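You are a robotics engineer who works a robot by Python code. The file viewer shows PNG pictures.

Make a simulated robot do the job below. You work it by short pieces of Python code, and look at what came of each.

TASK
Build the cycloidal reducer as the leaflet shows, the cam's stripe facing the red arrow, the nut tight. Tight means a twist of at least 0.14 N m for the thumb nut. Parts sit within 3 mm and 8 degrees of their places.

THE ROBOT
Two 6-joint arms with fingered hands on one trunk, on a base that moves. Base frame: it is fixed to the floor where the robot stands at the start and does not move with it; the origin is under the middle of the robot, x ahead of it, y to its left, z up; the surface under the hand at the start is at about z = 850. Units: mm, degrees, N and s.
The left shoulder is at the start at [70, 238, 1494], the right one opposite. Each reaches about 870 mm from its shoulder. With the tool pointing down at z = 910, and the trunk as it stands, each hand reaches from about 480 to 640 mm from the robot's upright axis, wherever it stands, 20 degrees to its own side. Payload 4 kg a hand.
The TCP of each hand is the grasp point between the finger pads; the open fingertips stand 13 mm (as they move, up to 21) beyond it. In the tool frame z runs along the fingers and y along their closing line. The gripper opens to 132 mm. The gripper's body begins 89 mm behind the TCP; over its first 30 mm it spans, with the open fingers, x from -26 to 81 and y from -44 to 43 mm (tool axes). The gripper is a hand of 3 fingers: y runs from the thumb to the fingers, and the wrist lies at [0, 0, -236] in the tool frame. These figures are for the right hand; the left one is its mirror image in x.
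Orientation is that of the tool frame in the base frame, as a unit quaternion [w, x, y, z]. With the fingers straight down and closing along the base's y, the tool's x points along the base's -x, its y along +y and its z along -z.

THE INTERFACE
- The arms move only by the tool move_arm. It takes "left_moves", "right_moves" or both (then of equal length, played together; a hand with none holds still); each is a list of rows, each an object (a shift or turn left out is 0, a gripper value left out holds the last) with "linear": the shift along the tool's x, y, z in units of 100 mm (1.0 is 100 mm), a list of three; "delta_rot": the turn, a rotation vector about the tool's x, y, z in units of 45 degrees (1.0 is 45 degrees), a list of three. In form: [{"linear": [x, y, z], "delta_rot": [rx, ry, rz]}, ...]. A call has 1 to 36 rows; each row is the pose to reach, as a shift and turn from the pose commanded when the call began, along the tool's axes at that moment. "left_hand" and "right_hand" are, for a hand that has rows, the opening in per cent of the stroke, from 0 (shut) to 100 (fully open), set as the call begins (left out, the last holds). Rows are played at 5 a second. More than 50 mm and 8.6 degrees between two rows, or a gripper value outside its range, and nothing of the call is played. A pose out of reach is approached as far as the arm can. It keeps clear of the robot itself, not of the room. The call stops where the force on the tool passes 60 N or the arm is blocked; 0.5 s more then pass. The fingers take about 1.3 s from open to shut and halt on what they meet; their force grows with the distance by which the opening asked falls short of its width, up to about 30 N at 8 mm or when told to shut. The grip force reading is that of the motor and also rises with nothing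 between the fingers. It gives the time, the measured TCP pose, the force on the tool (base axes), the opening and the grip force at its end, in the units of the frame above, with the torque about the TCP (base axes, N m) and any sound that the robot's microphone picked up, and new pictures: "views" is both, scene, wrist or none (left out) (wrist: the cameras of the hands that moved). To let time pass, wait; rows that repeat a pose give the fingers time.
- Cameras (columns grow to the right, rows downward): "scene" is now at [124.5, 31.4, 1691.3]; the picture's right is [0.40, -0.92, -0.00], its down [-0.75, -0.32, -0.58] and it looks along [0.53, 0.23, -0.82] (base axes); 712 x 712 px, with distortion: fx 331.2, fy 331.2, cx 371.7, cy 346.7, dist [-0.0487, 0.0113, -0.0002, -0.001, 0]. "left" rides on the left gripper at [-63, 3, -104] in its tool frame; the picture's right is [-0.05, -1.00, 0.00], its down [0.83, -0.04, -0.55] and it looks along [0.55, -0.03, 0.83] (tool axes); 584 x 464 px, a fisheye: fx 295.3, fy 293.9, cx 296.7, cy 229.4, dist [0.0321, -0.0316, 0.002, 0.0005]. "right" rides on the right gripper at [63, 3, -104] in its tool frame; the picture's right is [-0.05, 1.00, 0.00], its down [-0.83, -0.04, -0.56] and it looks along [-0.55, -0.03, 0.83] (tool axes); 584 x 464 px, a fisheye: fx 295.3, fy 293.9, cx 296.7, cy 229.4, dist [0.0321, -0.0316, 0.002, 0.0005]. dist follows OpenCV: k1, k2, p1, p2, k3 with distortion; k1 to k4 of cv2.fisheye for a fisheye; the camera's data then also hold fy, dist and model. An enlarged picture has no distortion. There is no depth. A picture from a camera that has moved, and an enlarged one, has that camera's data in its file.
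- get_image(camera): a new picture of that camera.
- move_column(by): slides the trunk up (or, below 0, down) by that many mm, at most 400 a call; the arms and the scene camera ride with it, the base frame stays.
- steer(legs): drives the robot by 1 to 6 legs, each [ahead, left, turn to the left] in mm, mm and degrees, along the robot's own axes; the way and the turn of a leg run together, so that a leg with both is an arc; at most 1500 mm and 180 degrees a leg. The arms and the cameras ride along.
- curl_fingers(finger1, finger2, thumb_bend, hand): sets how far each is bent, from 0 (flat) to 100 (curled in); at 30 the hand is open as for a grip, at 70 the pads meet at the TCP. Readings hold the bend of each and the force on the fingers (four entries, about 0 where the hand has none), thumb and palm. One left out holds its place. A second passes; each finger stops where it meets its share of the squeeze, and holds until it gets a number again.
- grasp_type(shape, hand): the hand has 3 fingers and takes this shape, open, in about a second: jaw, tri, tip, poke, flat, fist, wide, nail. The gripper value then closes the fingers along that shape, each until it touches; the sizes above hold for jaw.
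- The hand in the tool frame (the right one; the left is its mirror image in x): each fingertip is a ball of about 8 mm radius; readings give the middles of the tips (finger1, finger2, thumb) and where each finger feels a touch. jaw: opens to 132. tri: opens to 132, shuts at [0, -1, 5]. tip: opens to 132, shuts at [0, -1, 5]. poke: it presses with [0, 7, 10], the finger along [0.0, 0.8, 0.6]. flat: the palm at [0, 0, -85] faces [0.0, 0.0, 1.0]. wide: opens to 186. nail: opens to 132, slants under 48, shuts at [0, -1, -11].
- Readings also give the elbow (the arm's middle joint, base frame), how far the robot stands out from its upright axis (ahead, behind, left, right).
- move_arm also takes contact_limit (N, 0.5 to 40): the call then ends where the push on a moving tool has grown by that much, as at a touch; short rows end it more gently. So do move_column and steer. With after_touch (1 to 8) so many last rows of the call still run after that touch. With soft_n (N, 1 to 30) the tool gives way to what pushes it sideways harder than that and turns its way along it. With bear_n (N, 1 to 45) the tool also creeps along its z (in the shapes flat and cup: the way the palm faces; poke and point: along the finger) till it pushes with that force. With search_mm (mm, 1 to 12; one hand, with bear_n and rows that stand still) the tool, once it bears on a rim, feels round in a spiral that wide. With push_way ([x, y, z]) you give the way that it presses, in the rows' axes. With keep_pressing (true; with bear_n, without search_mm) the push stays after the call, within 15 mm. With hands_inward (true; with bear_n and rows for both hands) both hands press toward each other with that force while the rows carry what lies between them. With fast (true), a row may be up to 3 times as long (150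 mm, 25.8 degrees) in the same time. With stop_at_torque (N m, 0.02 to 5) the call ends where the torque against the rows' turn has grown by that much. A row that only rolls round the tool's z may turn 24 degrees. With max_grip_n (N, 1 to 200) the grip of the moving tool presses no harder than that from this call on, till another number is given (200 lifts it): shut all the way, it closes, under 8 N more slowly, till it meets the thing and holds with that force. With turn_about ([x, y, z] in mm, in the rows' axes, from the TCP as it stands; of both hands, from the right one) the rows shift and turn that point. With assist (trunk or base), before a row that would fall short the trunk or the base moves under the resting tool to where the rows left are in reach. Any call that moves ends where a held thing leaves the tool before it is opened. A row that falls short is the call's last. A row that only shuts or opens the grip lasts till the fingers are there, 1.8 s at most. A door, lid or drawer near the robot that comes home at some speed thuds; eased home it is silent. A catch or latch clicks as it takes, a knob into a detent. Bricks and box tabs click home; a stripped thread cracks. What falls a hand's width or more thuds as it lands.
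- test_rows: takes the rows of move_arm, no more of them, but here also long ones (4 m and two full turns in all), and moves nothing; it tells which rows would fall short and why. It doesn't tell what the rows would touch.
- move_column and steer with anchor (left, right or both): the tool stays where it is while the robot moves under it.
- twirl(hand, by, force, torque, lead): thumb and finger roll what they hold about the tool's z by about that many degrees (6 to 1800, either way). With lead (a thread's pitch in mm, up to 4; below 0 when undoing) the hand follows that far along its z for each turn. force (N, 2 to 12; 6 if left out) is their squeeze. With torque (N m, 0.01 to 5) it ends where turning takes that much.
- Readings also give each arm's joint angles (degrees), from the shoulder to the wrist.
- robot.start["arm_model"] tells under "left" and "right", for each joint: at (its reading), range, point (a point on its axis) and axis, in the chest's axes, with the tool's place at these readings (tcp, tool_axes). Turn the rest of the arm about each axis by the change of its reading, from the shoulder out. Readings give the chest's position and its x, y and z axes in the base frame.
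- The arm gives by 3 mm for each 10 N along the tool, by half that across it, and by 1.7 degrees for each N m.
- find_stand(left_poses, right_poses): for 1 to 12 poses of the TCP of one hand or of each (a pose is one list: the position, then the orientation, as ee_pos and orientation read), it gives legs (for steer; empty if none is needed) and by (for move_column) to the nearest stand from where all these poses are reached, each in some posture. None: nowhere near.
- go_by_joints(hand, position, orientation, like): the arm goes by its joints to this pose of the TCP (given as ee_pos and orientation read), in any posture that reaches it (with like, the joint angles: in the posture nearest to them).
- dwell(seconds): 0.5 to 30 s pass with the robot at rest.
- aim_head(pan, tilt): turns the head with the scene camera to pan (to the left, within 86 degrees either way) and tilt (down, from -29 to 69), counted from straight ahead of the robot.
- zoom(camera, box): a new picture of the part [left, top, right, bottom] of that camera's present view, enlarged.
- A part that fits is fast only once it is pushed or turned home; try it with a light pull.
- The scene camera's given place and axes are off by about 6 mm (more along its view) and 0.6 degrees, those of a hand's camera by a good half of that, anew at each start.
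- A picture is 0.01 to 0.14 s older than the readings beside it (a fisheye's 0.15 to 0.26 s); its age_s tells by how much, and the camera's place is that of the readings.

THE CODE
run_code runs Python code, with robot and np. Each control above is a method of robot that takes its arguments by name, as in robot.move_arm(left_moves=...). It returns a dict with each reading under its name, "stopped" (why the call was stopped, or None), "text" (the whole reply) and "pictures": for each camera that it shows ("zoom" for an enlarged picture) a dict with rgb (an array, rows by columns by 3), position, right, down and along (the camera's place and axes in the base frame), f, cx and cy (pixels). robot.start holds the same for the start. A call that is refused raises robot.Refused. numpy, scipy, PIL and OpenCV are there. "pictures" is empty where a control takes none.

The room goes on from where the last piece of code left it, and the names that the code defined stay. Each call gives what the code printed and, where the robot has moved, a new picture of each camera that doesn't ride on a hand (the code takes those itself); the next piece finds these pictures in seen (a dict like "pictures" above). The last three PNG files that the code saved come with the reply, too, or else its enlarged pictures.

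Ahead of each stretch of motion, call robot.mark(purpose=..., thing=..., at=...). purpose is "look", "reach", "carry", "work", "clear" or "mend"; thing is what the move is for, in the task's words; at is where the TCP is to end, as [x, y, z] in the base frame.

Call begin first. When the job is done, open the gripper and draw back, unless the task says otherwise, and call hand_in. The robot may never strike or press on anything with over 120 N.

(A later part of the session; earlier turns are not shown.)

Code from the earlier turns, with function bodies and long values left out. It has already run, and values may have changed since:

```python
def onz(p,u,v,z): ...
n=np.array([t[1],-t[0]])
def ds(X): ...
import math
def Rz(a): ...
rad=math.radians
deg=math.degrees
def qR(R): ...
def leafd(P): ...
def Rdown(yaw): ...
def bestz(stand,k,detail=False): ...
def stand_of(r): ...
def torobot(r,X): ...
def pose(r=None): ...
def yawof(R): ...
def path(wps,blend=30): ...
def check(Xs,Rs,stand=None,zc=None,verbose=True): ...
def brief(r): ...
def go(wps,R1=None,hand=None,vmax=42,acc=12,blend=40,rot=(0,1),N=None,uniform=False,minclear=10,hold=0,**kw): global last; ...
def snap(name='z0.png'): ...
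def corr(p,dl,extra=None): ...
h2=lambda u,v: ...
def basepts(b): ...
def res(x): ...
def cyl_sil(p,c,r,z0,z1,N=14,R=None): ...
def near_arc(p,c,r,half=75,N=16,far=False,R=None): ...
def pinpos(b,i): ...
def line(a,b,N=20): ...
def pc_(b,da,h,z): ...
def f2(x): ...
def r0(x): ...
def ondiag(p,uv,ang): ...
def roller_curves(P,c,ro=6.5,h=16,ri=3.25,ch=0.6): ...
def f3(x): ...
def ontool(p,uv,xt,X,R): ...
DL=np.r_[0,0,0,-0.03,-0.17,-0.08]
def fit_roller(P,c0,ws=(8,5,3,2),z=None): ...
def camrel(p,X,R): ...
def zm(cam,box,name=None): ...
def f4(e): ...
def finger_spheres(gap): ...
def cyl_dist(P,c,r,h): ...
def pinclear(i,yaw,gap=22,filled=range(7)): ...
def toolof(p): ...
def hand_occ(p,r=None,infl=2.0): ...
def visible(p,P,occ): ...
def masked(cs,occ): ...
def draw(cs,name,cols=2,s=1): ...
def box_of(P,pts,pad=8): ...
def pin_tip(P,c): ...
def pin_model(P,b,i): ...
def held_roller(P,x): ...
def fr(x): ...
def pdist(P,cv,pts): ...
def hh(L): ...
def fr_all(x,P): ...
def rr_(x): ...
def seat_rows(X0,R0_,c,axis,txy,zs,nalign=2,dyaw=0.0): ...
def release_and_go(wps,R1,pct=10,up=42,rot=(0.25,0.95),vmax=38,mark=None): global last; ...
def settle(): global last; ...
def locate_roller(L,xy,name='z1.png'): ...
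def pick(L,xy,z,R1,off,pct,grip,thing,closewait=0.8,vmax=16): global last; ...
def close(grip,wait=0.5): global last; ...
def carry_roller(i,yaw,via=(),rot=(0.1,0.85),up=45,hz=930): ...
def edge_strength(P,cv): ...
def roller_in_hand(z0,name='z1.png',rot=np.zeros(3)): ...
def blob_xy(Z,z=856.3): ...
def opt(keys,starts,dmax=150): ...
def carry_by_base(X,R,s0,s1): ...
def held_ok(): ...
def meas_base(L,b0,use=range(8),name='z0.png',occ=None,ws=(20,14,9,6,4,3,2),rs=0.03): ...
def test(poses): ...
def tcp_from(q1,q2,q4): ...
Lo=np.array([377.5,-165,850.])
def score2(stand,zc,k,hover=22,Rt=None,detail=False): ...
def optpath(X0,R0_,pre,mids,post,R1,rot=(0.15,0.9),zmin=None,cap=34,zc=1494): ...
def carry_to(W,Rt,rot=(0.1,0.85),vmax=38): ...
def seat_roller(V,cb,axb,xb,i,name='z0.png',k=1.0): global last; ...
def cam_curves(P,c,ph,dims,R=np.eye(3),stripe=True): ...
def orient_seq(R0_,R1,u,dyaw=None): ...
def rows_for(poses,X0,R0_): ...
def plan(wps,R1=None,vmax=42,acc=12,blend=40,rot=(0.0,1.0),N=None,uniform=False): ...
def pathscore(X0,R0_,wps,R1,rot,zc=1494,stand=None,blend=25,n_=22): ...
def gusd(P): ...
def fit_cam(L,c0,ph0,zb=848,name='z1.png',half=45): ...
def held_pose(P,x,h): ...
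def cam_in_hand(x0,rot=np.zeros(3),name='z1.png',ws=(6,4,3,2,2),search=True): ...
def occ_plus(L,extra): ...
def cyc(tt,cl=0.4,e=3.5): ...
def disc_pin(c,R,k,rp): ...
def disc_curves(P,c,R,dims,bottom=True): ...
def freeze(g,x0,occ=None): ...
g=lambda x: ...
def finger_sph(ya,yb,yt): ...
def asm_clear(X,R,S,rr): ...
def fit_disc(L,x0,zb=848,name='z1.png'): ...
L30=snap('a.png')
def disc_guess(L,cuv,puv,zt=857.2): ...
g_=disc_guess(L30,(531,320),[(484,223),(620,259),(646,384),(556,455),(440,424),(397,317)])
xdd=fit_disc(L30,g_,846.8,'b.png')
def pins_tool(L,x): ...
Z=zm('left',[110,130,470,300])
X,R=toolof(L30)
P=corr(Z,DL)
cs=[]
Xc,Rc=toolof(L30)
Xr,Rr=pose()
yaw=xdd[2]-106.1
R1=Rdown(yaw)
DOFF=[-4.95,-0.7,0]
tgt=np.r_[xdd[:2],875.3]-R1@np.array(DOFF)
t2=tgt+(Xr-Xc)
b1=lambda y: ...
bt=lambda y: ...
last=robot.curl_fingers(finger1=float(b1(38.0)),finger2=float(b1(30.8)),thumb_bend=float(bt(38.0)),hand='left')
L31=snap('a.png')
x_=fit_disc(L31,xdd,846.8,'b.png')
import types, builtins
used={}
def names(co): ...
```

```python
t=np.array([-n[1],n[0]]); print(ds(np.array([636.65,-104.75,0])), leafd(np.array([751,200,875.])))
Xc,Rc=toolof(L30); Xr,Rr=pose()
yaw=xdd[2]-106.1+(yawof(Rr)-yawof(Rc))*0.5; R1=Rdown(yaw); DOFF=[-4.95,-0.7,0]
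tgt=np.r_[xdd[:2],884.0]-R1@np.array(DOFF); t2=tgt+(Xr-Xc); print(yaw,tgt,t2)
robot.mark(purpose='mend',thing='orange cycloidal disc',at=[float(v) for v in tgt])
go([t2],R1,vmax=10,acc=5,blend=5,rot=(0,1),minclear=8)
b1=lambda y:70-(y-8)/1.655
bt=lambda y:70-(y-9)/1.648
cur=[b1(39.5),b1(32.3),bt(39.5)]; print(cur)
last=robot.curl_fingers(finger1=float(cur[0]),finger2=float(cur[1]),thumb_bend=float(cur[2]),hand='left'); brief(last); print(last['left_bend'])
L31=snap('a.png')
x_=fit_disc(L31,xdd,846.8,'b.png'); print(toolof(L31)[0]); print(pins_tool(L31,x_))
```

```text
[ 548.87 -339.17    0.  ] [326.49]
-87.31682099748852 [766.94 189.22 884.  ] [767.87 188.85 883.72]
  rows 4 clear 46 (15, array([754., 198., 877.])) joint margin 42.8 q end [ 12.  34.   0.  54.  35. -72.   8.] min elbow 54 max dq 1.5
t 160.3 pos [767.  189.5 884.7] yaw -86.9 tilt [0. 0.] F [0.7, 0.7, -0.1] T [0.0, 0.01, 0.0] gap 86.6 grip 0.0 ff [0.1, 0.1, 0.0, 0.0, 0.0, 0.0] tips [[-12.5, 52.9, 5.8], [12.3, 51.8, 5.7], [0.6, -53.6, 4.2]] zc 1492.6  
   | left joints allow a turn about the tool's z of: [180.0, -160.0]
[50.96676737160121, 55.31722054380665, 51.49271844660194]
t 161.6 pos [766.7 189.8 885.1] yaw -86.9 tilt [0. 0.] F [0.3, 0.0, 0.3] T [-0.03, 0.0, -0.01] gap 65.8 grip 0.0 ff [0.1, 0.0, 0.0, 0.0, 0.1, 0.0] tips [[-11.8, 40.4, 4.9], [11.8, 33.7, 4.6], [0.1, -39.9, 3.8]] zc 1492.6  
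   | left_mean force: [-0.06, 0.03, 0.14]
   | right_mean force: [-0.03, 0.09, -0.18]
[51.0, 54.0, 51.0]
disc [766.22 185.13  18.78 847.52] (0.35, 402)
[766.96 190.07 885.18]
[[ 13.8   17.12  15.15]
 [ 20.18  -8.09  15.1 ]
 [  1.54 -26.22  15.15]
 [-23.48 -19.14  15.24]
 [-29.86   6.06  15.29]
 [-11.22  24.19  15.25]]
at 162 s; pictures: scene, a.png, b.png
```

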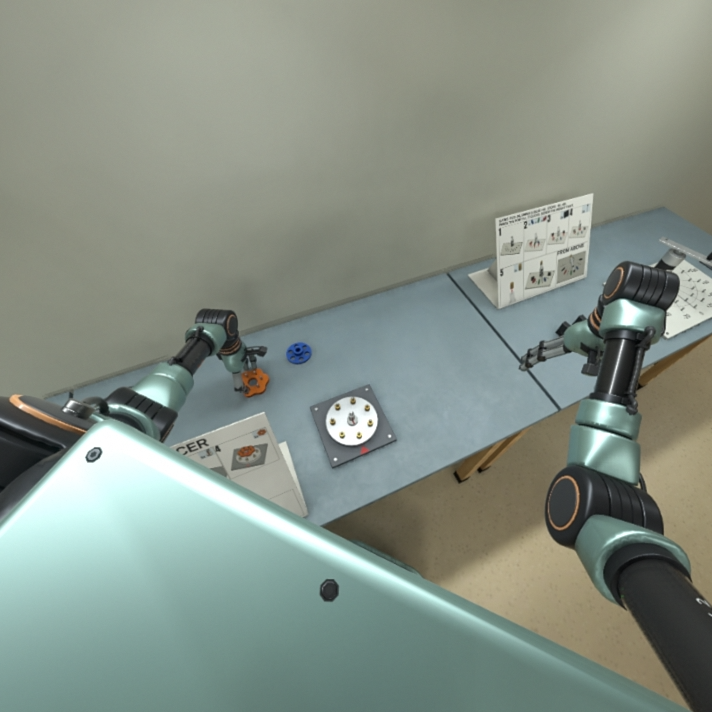

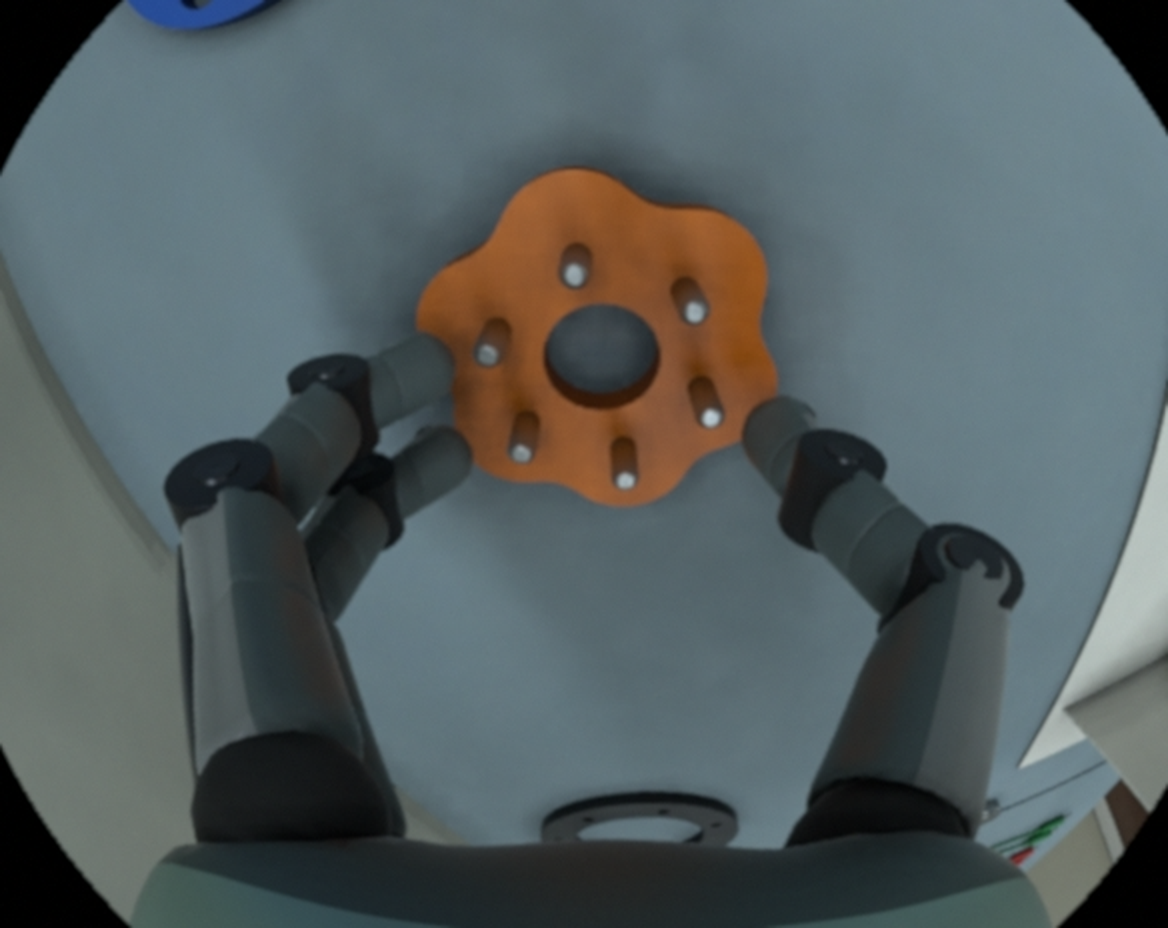

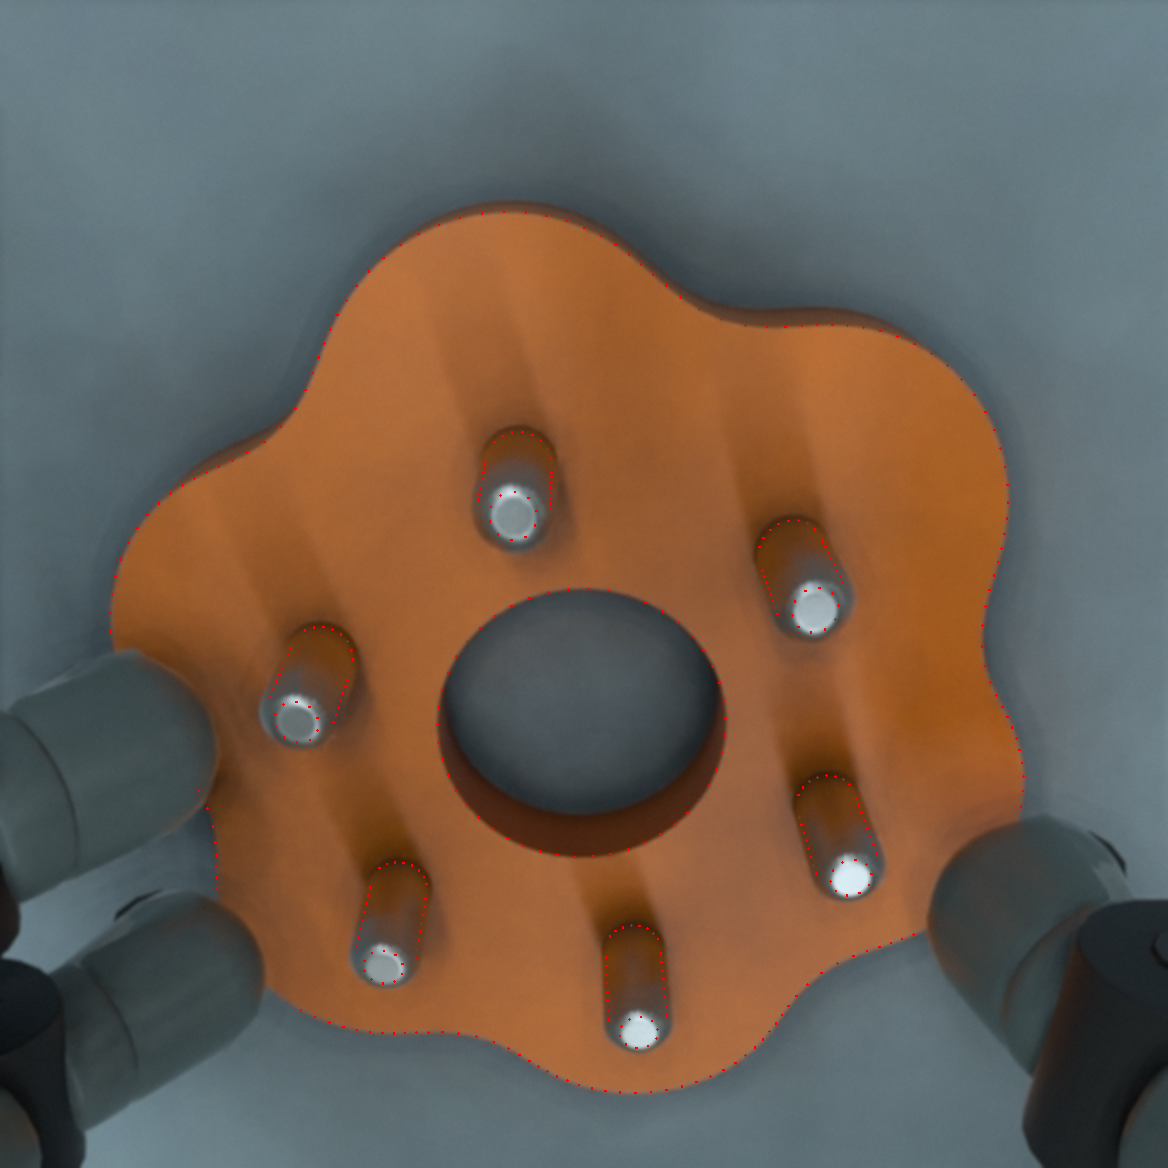

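```python
X,R=pose()
robot.mark(purpose='mend',thing='orange cycloidal disc',at=[float(X[0]),float(X[1]),float(X[2]-9.6)])
last=robot.move_arm(left_moves=[{'linear':[0.001,-0.002,0.05],'delta_rot':[0,0,0]},{'linear':[0.001,-0.003,0.096],'delta_rot':[0,0,0]}]); brief(last); print(last['left_bend'])
settle(); brief(last)
L32=snap(None)
x_=fit_disc(L32,x_,847.2,'b.png'); print(toolof(L32)[0],toolof(L32)[0][2]-x_[3]); print(pins_tool(L32,x_))
def tipcirc(P,X,R,tp,r=8):
    c=X+R@np.array(tp); v=c-P['position']; v/=np.linalg.norm(v); a=np.cross(v,[0,0,1]); a/=np.linalg.norm(a); b=np.cross(v,a)
    tt=np.linspace(0,2*np.pi,60); return c+r*(np.outer(np.cos(tt),a)+np.outer(np.sin(tt),b))
Z=zm('left',[170,140,430,280]); X,R=toolof(L32); P=corr(Z,DL)
draw([(P,tipcirc(P,X,R,np.array(tp)+[1.3,-0.7,0])) for tp in last['left_fingertips']],'c.png',1,2)
```

```text
t 162.5 pos [766.4 189.2 876.1] yaw -86.9 tilt [0. 0.] F [0.1, -0.3, 0.4] T [0.01, 0.01, 0.01] gap 65.8 grip 0.1 ff [0.1, 0.0, 0.0, 0.0, 0.0, 0.1] tips [[-11.8, 40.4, 4.9], [12.5, 33.1, 4.8], [0.1, -39.9, 3.8]] zc 1492.6  
   | left joints allow a turn about the tool's z of: [180.0, -160.0]
[51.0, 55.0, 51.0]
t 163.0 pos [766.  189.4 875.8] yaw -86.9 tilt [0. 0.] F [-0.1, -0.2, -0.1] T [0.0, -0.02, -0.02] gap 65.8 grip 0.1 ff [0.0, 0.0, 0.1, 0.0, 0.0, 0.0] tips [[-11.8, 40.4, 4.9], [12.5, 33.1, 4.8], [0.1, -39.9, 3.8]] zc 1492.6  
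   | left_mean force: [0.24, -0.24, 0.12]
   | right_mean force: [0.11, 0.2, -0.02]
disc [766.36 185.64  18.87 846.32] (0.38, 392)
[766.49 190.65 874.14] 27.822214849965007
[[ 13.65  17.72   4.11]
 [ 20.03  -7.49   4.08]
 [  1.38 -25.61   4.12]
 [-23.63 -18.53   4.19]
 [-30.01   6.68   4.22]
 [-11.37  24.8    4.18]]
at 163 s; pictures: scene, b.png, c.png
```

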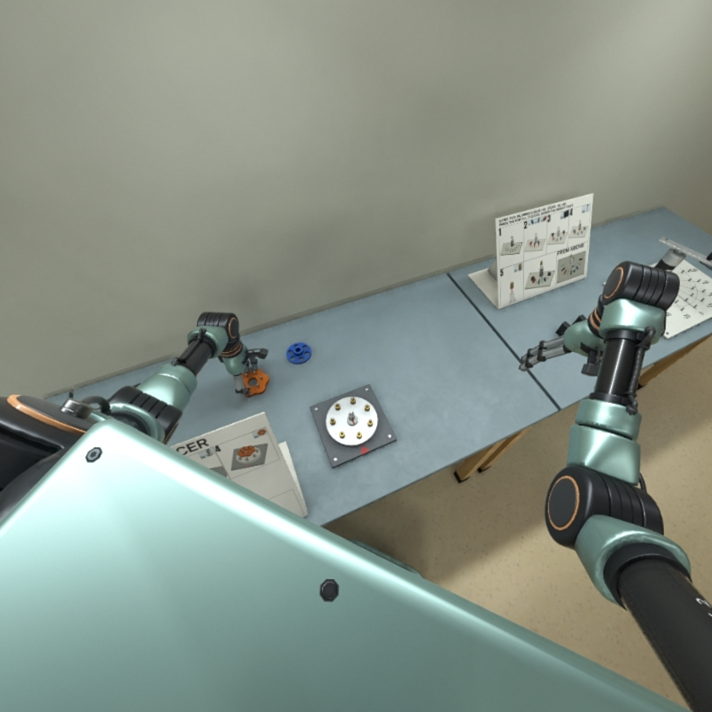

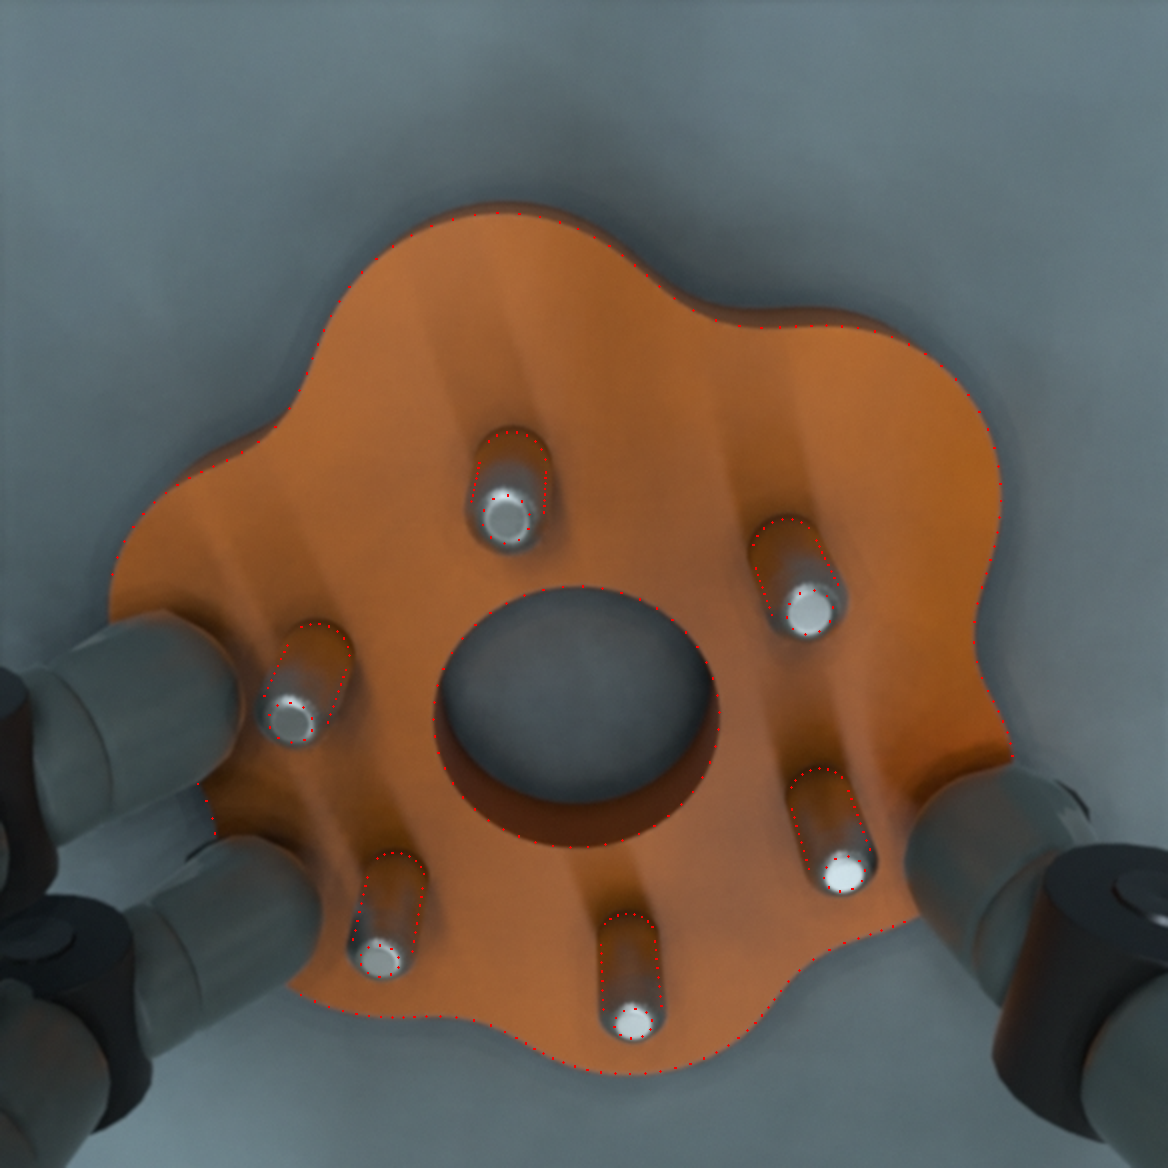

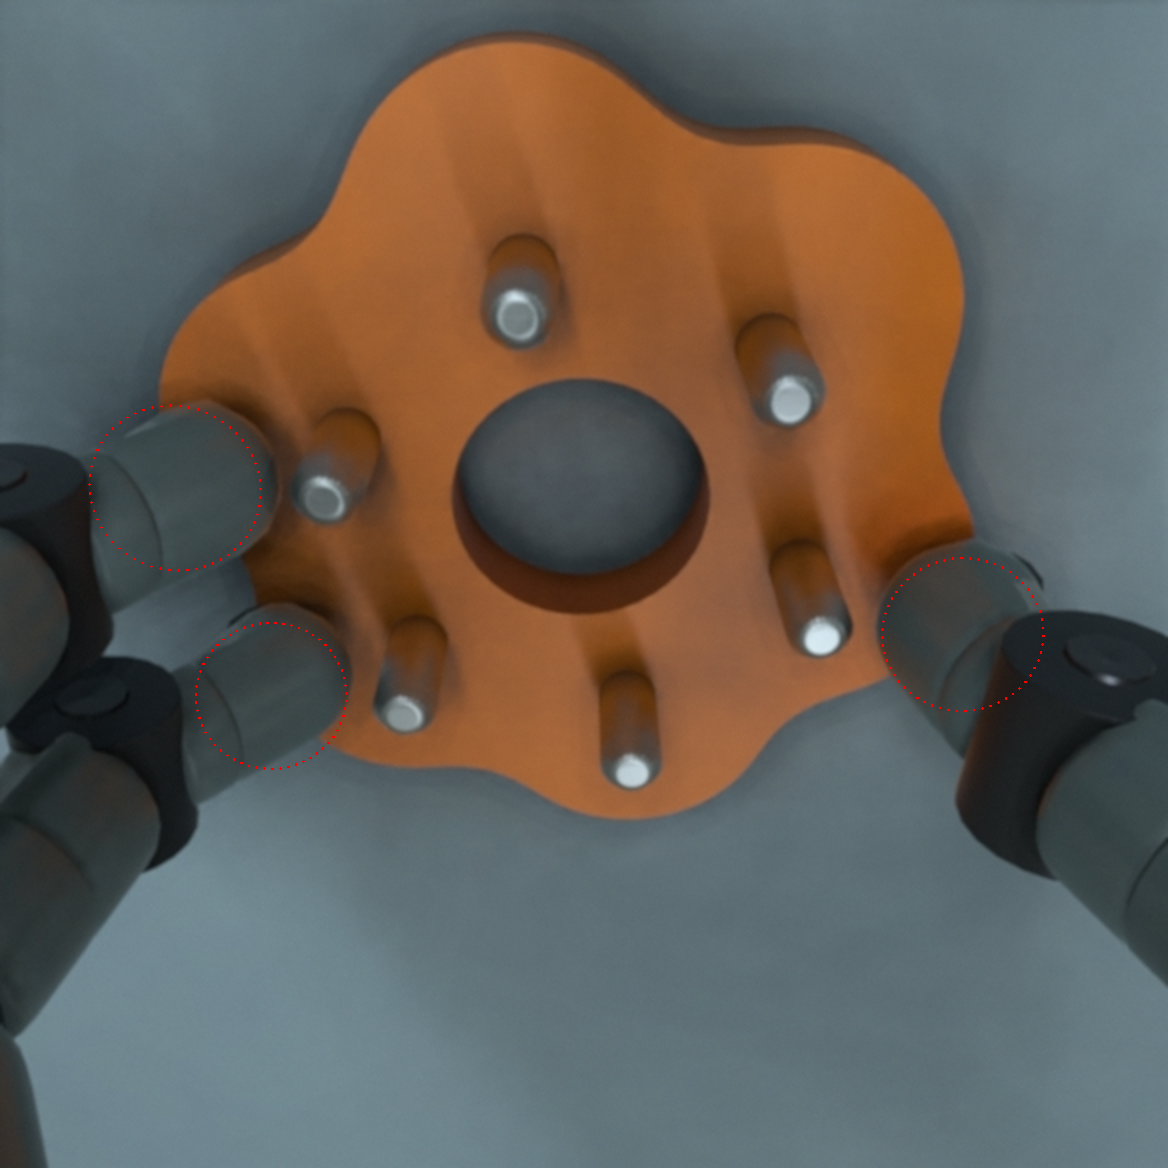

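```python
cur=[b1(36.2),b1(28.3),bt(35.3)]; print(cur)
last=robot.curl_fingers(finger1=float(cur[0]),finger2=float(cur[1]),thumb_bend=float(cur[2]),hand='left'); brief(last); print(last['left_bend'])
L33=snap(None)
x_=fit_disc(L33,x_,846.5,None or 'b.png'); print(toolof(L33)[0],toolof(L33)[0][2]-x_[3]); print(pins_tool(L33,x_)[[5,0,2]])
last=robot.dwell(seconds=1.0); brief(last)
L34=snap(None)
x_=fit_disc(L34,x_,846.5,'c.png'); print(toolof(L34)[0],toolof(L34)[0][2]-x_[3]); print(pins_tool(L34,x_)[[5,0,2]])
```

```text
[52.9607250755287, 57.73413897280967, 54.04126213592233]
t 164.3 pos [765.4 188.7 876.3] yaw -86.9 tilt [0. 0.] F [-0.5, 0.3, -0.1] T [-0.02, 0.07, 0.02] gap 57.8 grip 1.6 ff [0.7, 0.6, 0.0, 0.1, 1.8, 0.0] tips [[-12.3, 37.4, 5.2], [11.4, 30.0, 5.5], [0.4, -34.8, 5.5]] zc 1492.6  
   | left_mean force: [-0.26, -0.05, 0.01]
   | left_touch: [[-12.2, 29.5, 4.8], [12.2, 22.6, 5.5], [0.4, -27.5, 6.0]]
   | right_mean force: [-0.16, -0.11, -0.02]
[52.0, 57.0, 56.0]
disc [766.47 185.78  18.85 846.46] (0.37, 381)
[766.23 190.65 874.34] 27.881167794013322
[[-11.25  25.19   4.37]
 [ 13.77  18.11   4.3 ]
 [  1.52 -25.22   4.34]]
t 165.3 pos [765.7 188.8 875.9] yaw -86.9 tilt [ 0.08 -0.08] F [-0.2, -0.5, -0.4] T [-0.02, 0.0, 0.0] gap 58.1 grip 1.1 ff [0.8, 0.4, 0.1, 0.1, 1.0, 0.0] tips [[-12.2, 33.8, 5.0], [12.2, 26.8, 5.0], [-0.8, -37.8, 2.9]] zc 1492.6  
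   | left_mean force: [-0.22, -0.02, 0.24]
   | left_touch: [[-13.0, 27.5, 5.4], [11.9, 20.8, 4.4], [0.4, -30.3, 2.6]]
   | right_mean force: [-0.22, -0.12, 0.4]
disc [763.68 185.79  18.57 846.37] (0.38, 380)
[766.52 190.74 873.93] 27.556985922293734
[[-11.29  22.06   3.98]
 [ 13.76  15.11   3.91]
 [  1.73 -28.28   3.9 ]]
at 165 s; pictures: scene, b.png, c.png
```

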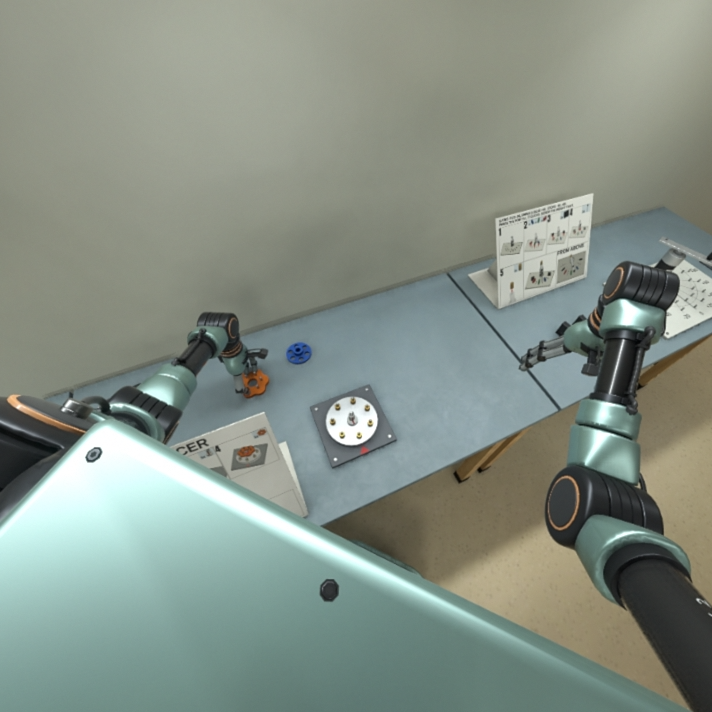

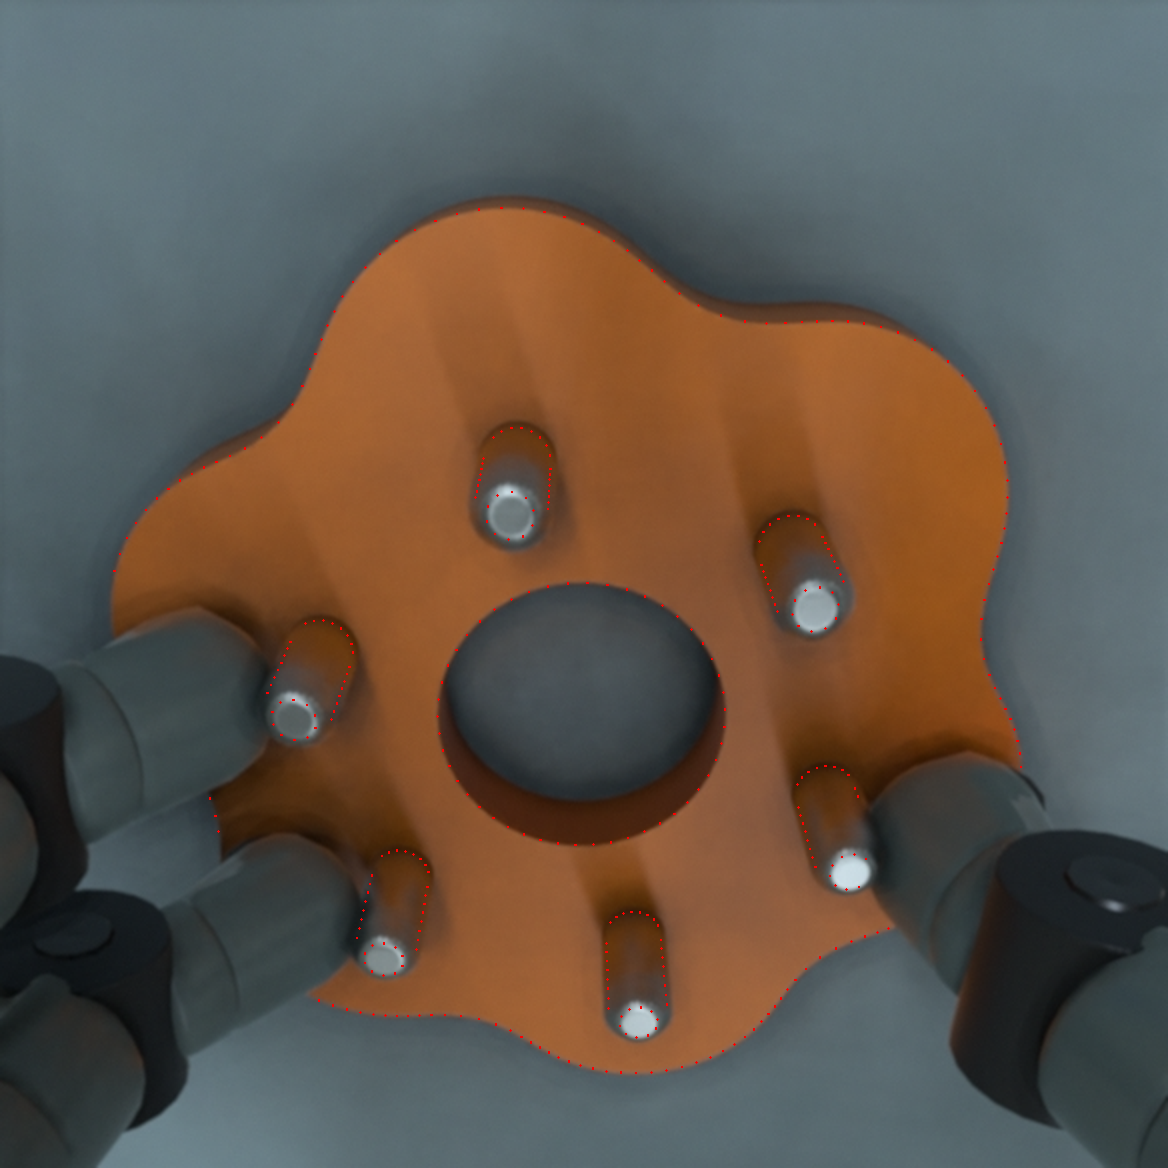

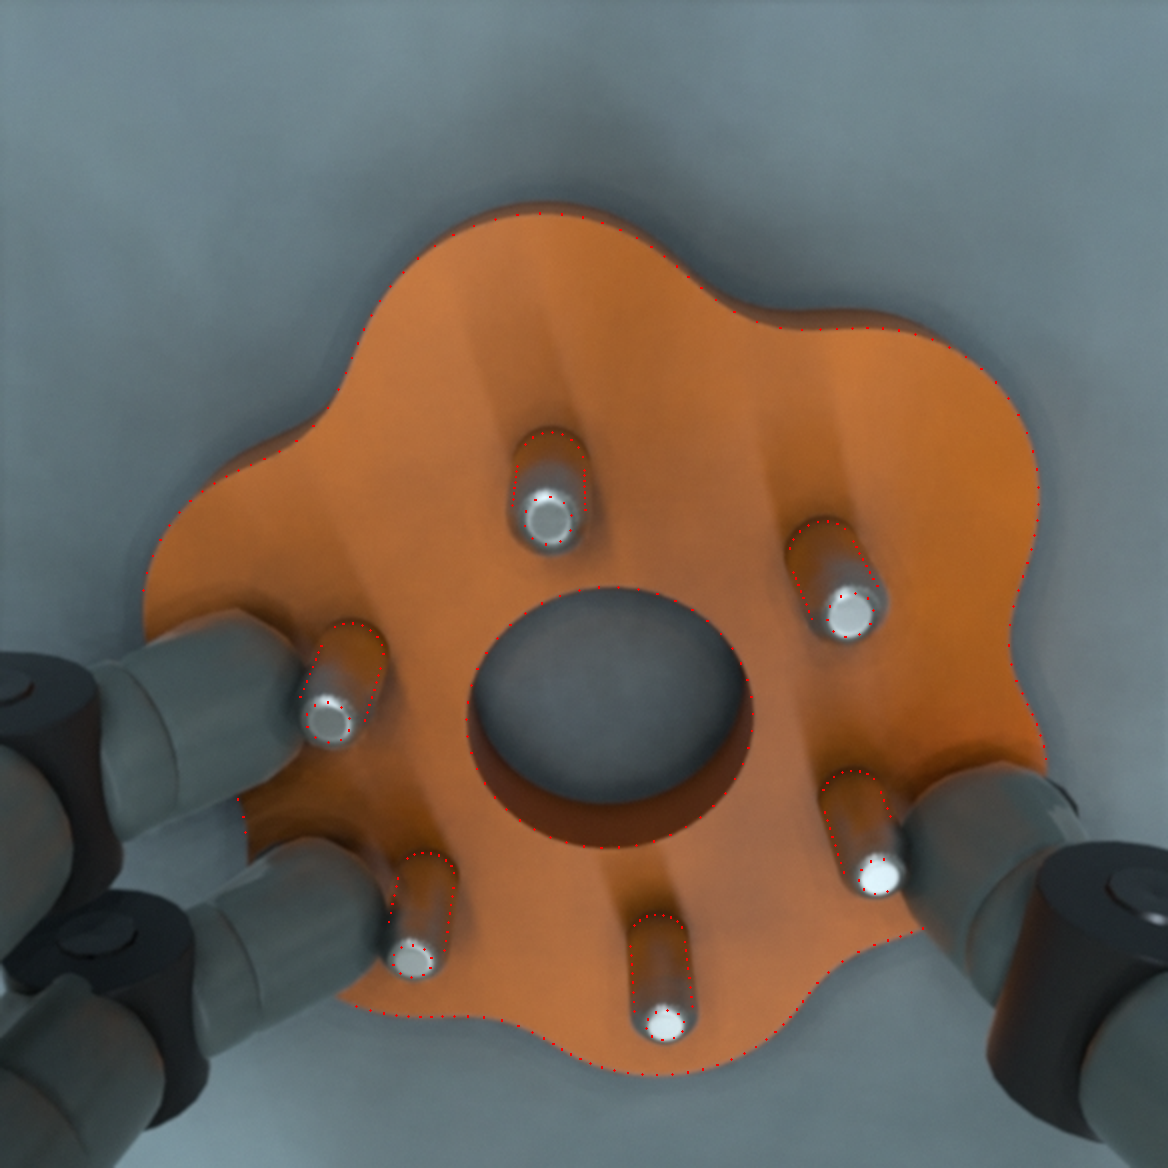

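```python
cur=[b1(33.2),b1(26.1),bt(32.3)]; print(cur)
last=robot.curl_fingers(finger1=float(cur[0]),finger2=float(cur[1]),thumb_bend=float(cur[2]),hand='left'); brief(last); print(last['left_bend'])
L33=snap(None)
x_=fit_disc(L33,x_,846.5,'b.png'); print(toolof(L33)[0],toolof(L33)[0][2]-x_[3]); print(pins_tool(L33,x_)[[5,0,2]])
last=robot.dwell(seconds=0.7); brief(last); print(last['left_bend'])
L34=snap(None)
x_=fit_disc(L34,x_,846.5,'c.png'); print(toolof(L34)[0],toolof(L34)[0][2]-x_[3]); print(pins_tool(L34,x_)[[5,0,2]])
```

```text
[54.77341389728097, 59.06344410876133, 55.8616504854369]
t 166.1 pos [765.8 188.7 876.4] yaw -86.9 tilt [0. 0.] F [0.3, -0.1, 1.1] T [0.02, 0.03, -0.05] gap 58.4 grip 2.3 ff [0.1, 2.1, 0.0, 0.1, 2.1, 0.0] tips [[-11.8, 35.0, 4.9], [11.8, 27.1, 6.1], [-0.1, -36.3, 3.8]] zc 1492.6  
   | left_mean force: [-0.17, -0.23, 0.59]
   | left_touch: [-, [11.2, 20.2, 5.7], [0.3, -29.5, 4.3]]
   | right_mean force: [0.28, -0.24, 0.17]
[54.0, 58.0, 53.0]
disc [764.78 185.74  18.82 846.32] (0.39, 375)
[766.62 190.67 874.45] 28.130033268300053
[[-11.21  23.09   4.49]
 [ 13.81  16.03   4.43]
 [  1.57 -27.31   4.43]]
t 166.8 pos [765.8 188.7 876.5] yaw -86.9 tilt [0. 0.] F [-0.8, 0.0, 0.7] T [-0.01, -0.02, -0.01] gap 58.4 grip 2.5 ff [0.1, 2.2, 0.0, 0.0, 2.1, 0.1] tips [[-11.8, 35.0, 4.9], [11.8, 27.1, 6.1], [-0.1, -36.3, 3.8]] zc 1492.6  
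   | left_mean force: [0.42, 0.1, 0.67]
   | left_touch: [-, [12.5, 19.4, 6.0], [-0.3, -29.7, 5.5]]
   | right_mean force: [-0.23, 0.11, -0.08]
[54.0, 58.0, 53.0]
disc [764.5  185.72  18.92 846.36] (0.33, 375)
[766.61 190.66 874.44] 28.07606122639322
[[-11.15  22.84   4.48]
 [ 13.85  15.73   4.41]
 [  1.54 -27.58   4.42]]
at 167 s; pictures: scene, b.png, c.png
```

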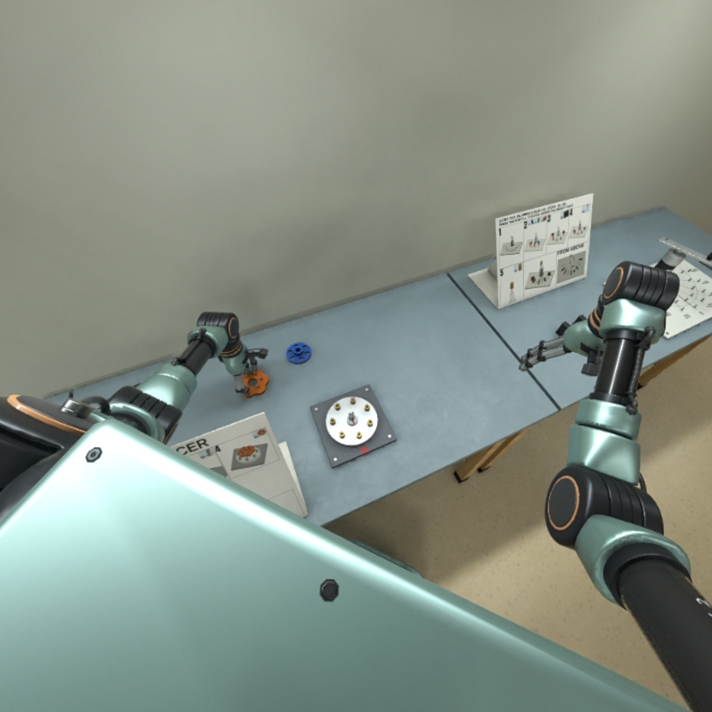

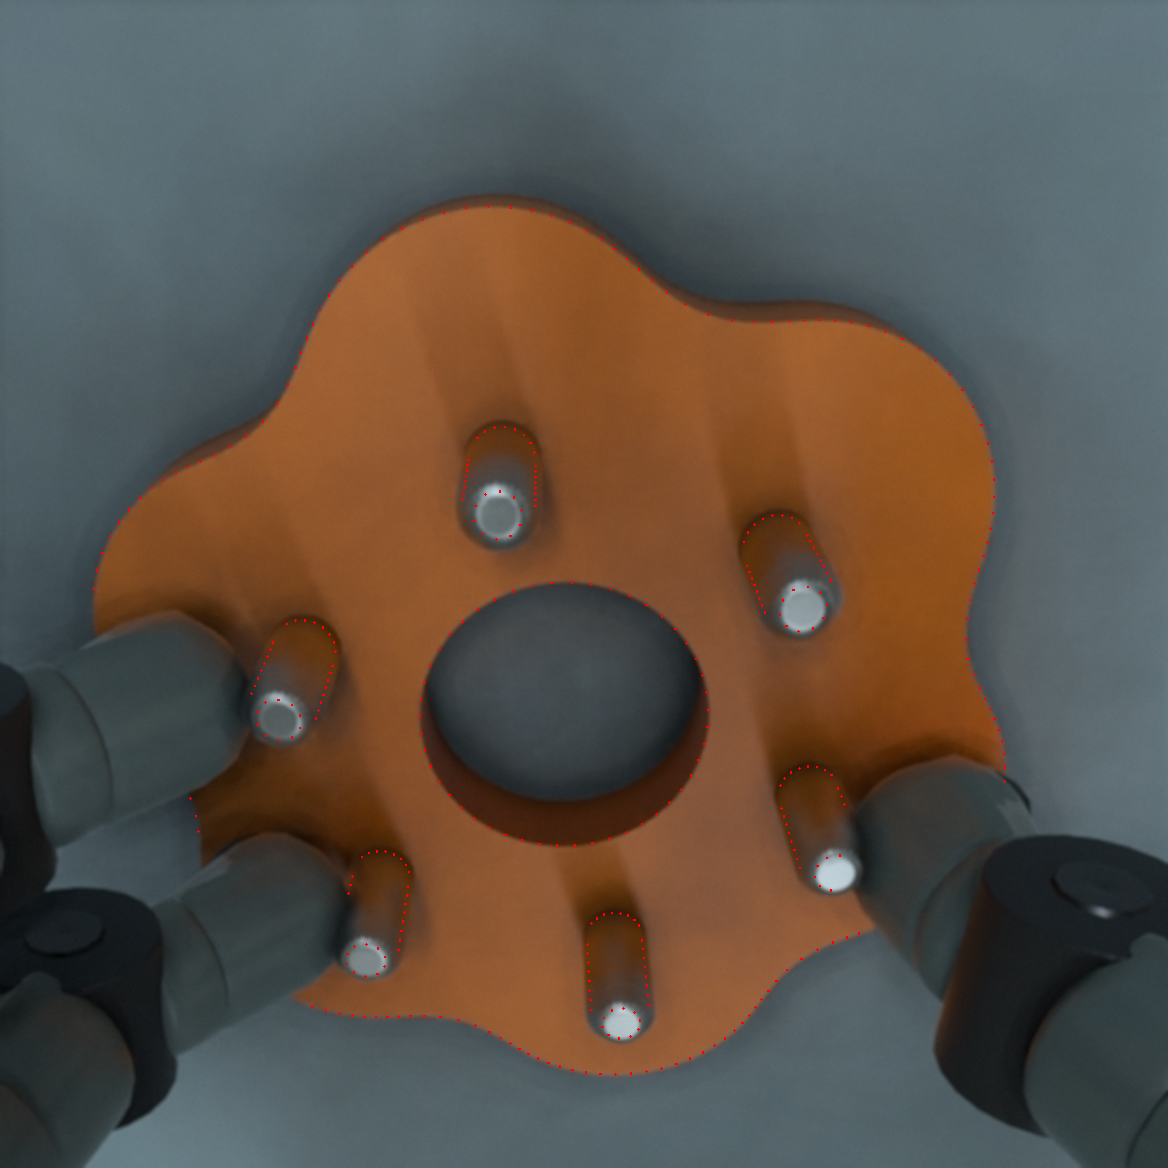

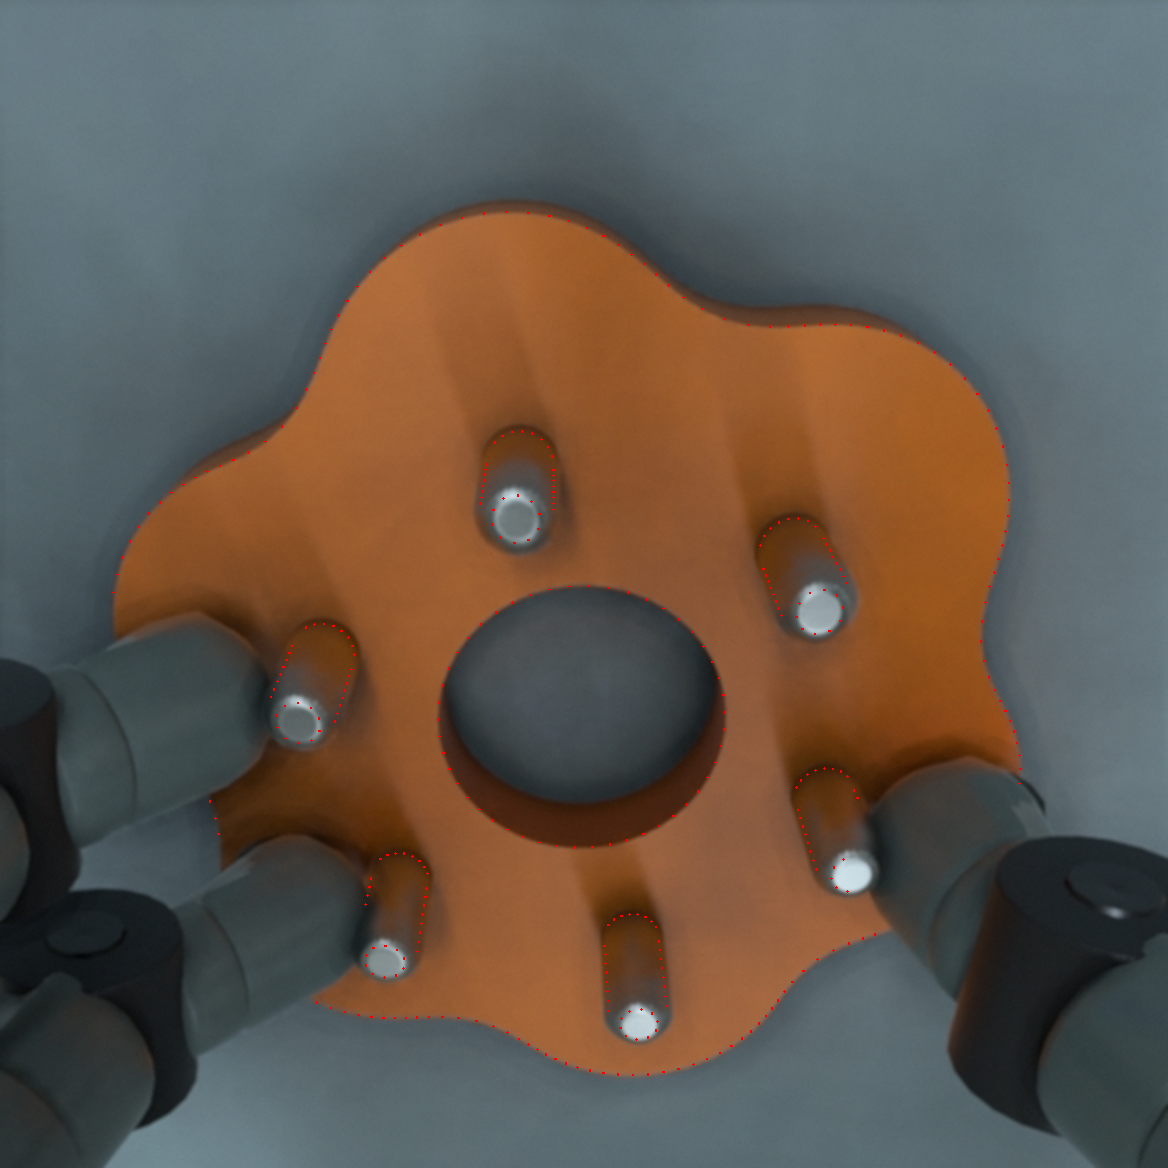

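```python
last=robot.curl_fingers(finger1=58.0,hand='left'); brief(last); print(last['left_bend'])
L33=snap(None)
x_=fit_disc(L33,x_,846.5,'b.png'); print(pins_tool(L33,x_)[[5,0,2]])
```

```text
t 167.7 pos [765.9 188.7 876.5] yaw -86.9 tilt [0. 0.] F [0.5, -0.1, 0.2] T [0.08, 0.0, -0.01] gap 57.1 grip 3.3 ff [1.3, 2.0, 0.0, 0.0, 2.5, 0.0] tips [[-12.2, 33.7, 6.3], [11.8, 27.1, 6.1], [0.7, -38.0, 5.6]] zc 1492.6  
   | left_mean force: [0.46, 0.07, 1.04]
   | left_touch: [[-11.5, 25.8, 6.1], [13.1, 19.9, 6.0], [0.4, -30.4, 4.4]]
   | right_mean force: [0.18, -0.07, -0.15]
[54.0, 59.0, 53.0]
disc [764.5  185.71  18.82 846.51] (0.35, 378)
[[-11.16  22.74   4.56]
 [ 13.86  15.68   4.48]
 [  1.65 -27.66   4.49]]
at 168 s; pictures: scene, b.png
```

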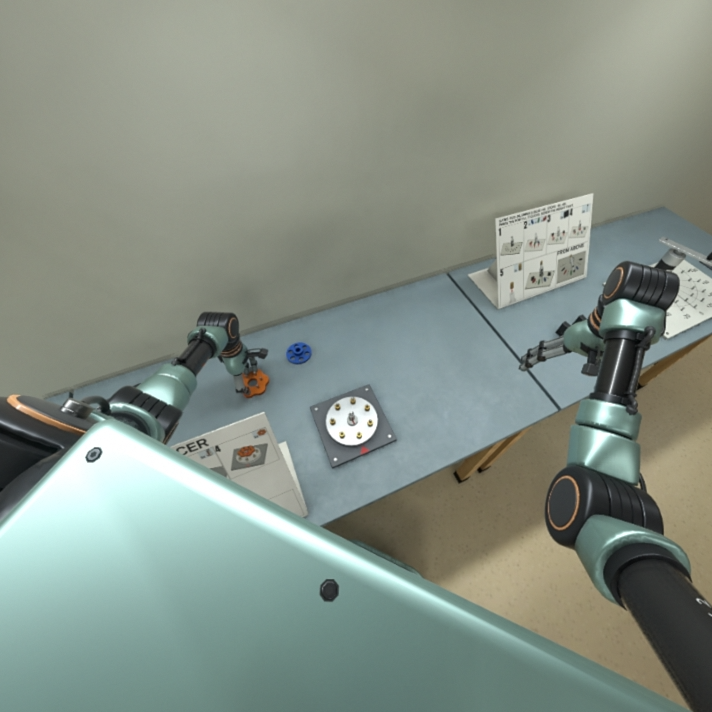

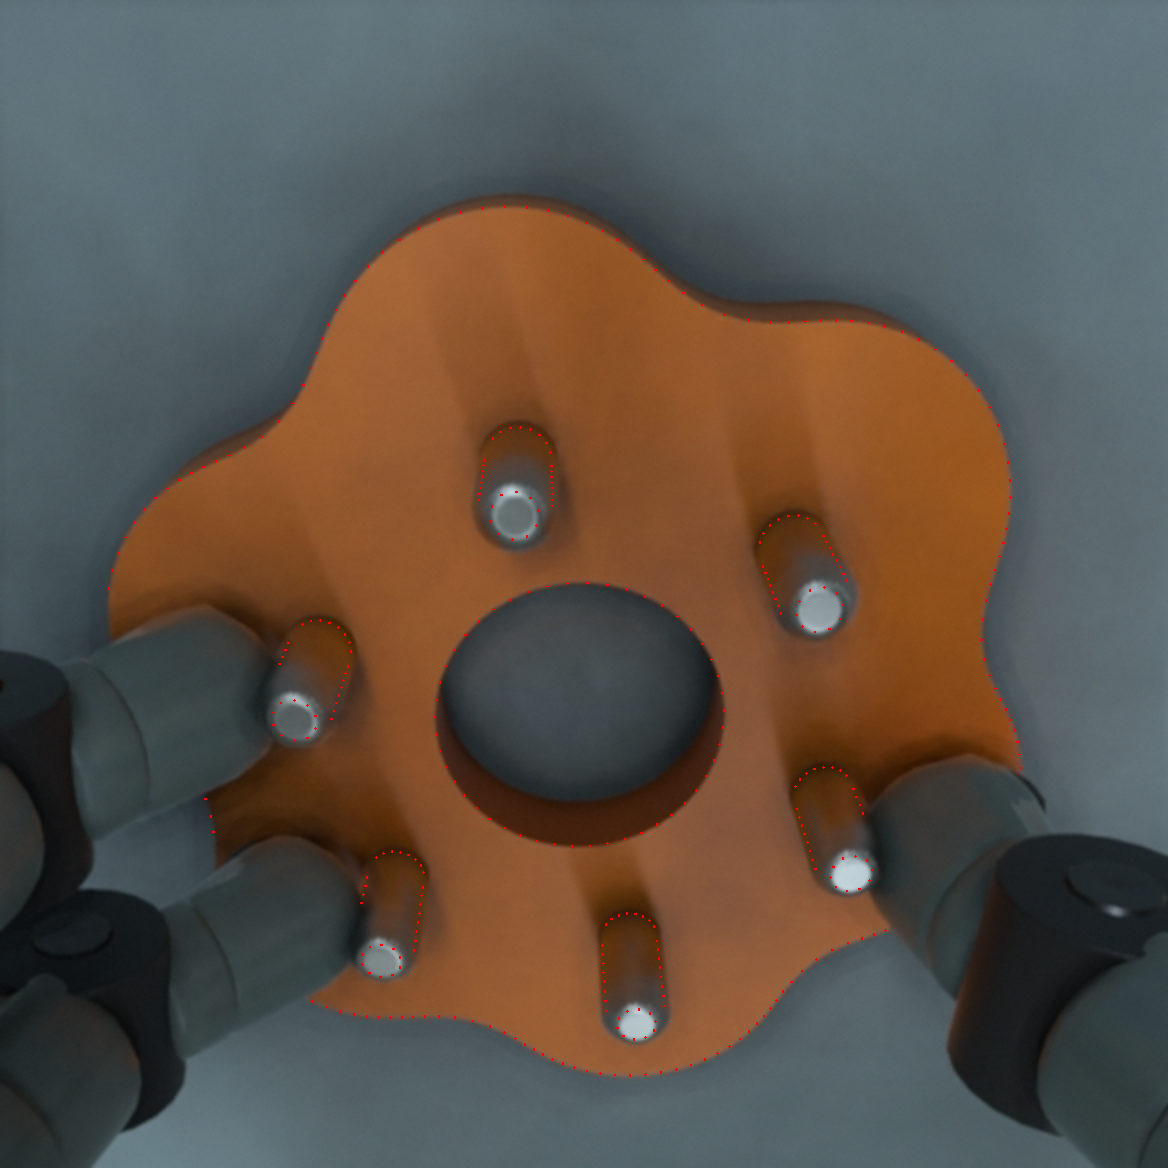

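```python
last=robot.curl_fingers(finger1=60.0,finger2=64.0,thumb_bend=59.0,hand='left'); brief(last); print(last['left_bend'])
L33=snap(None)
x_=fit_disc(L33,x_,846.5,'b.png'); print(pins_tool(L33,x_)[[5,0,2]])
```

```text
t 168.6 pos [765.6 188.7 876.6] yaw -86.9 tilt [ 0.08 -0.08] F [-0.5, -0.5, 1.8] T [0.04, -0.05, 0.05] gap 56.4 grip 5.3 ff [2.9, 2.6, 0.0, 0.1, 5.5, 0.0] tips [[-11.9, 33.1, 5.0], [11.6, 26.3, 6.1], [0.2, -37.5, 3.7]] zc 1492.6  
   | left_mean force: [-0.08, -0.58, 1.31]
   | left_touch: [[-12.4, 26.5, 5.8], [11.8, 20.7, 6.7], [0.7, -29.4, 4.0]]
   | right_mean force: [0.15, -0.15, -0.07]
[55.0, 59.0, 53.0]
disc [763.88 185.78  18.82 846.45] (0.37, 373)
[[-11.19  22.45   4.73]
 [ 13.83  15.4    4.67]
 [  1.63 -27.95   4.63]]
at 169 s; pictures: scene, b.png
```

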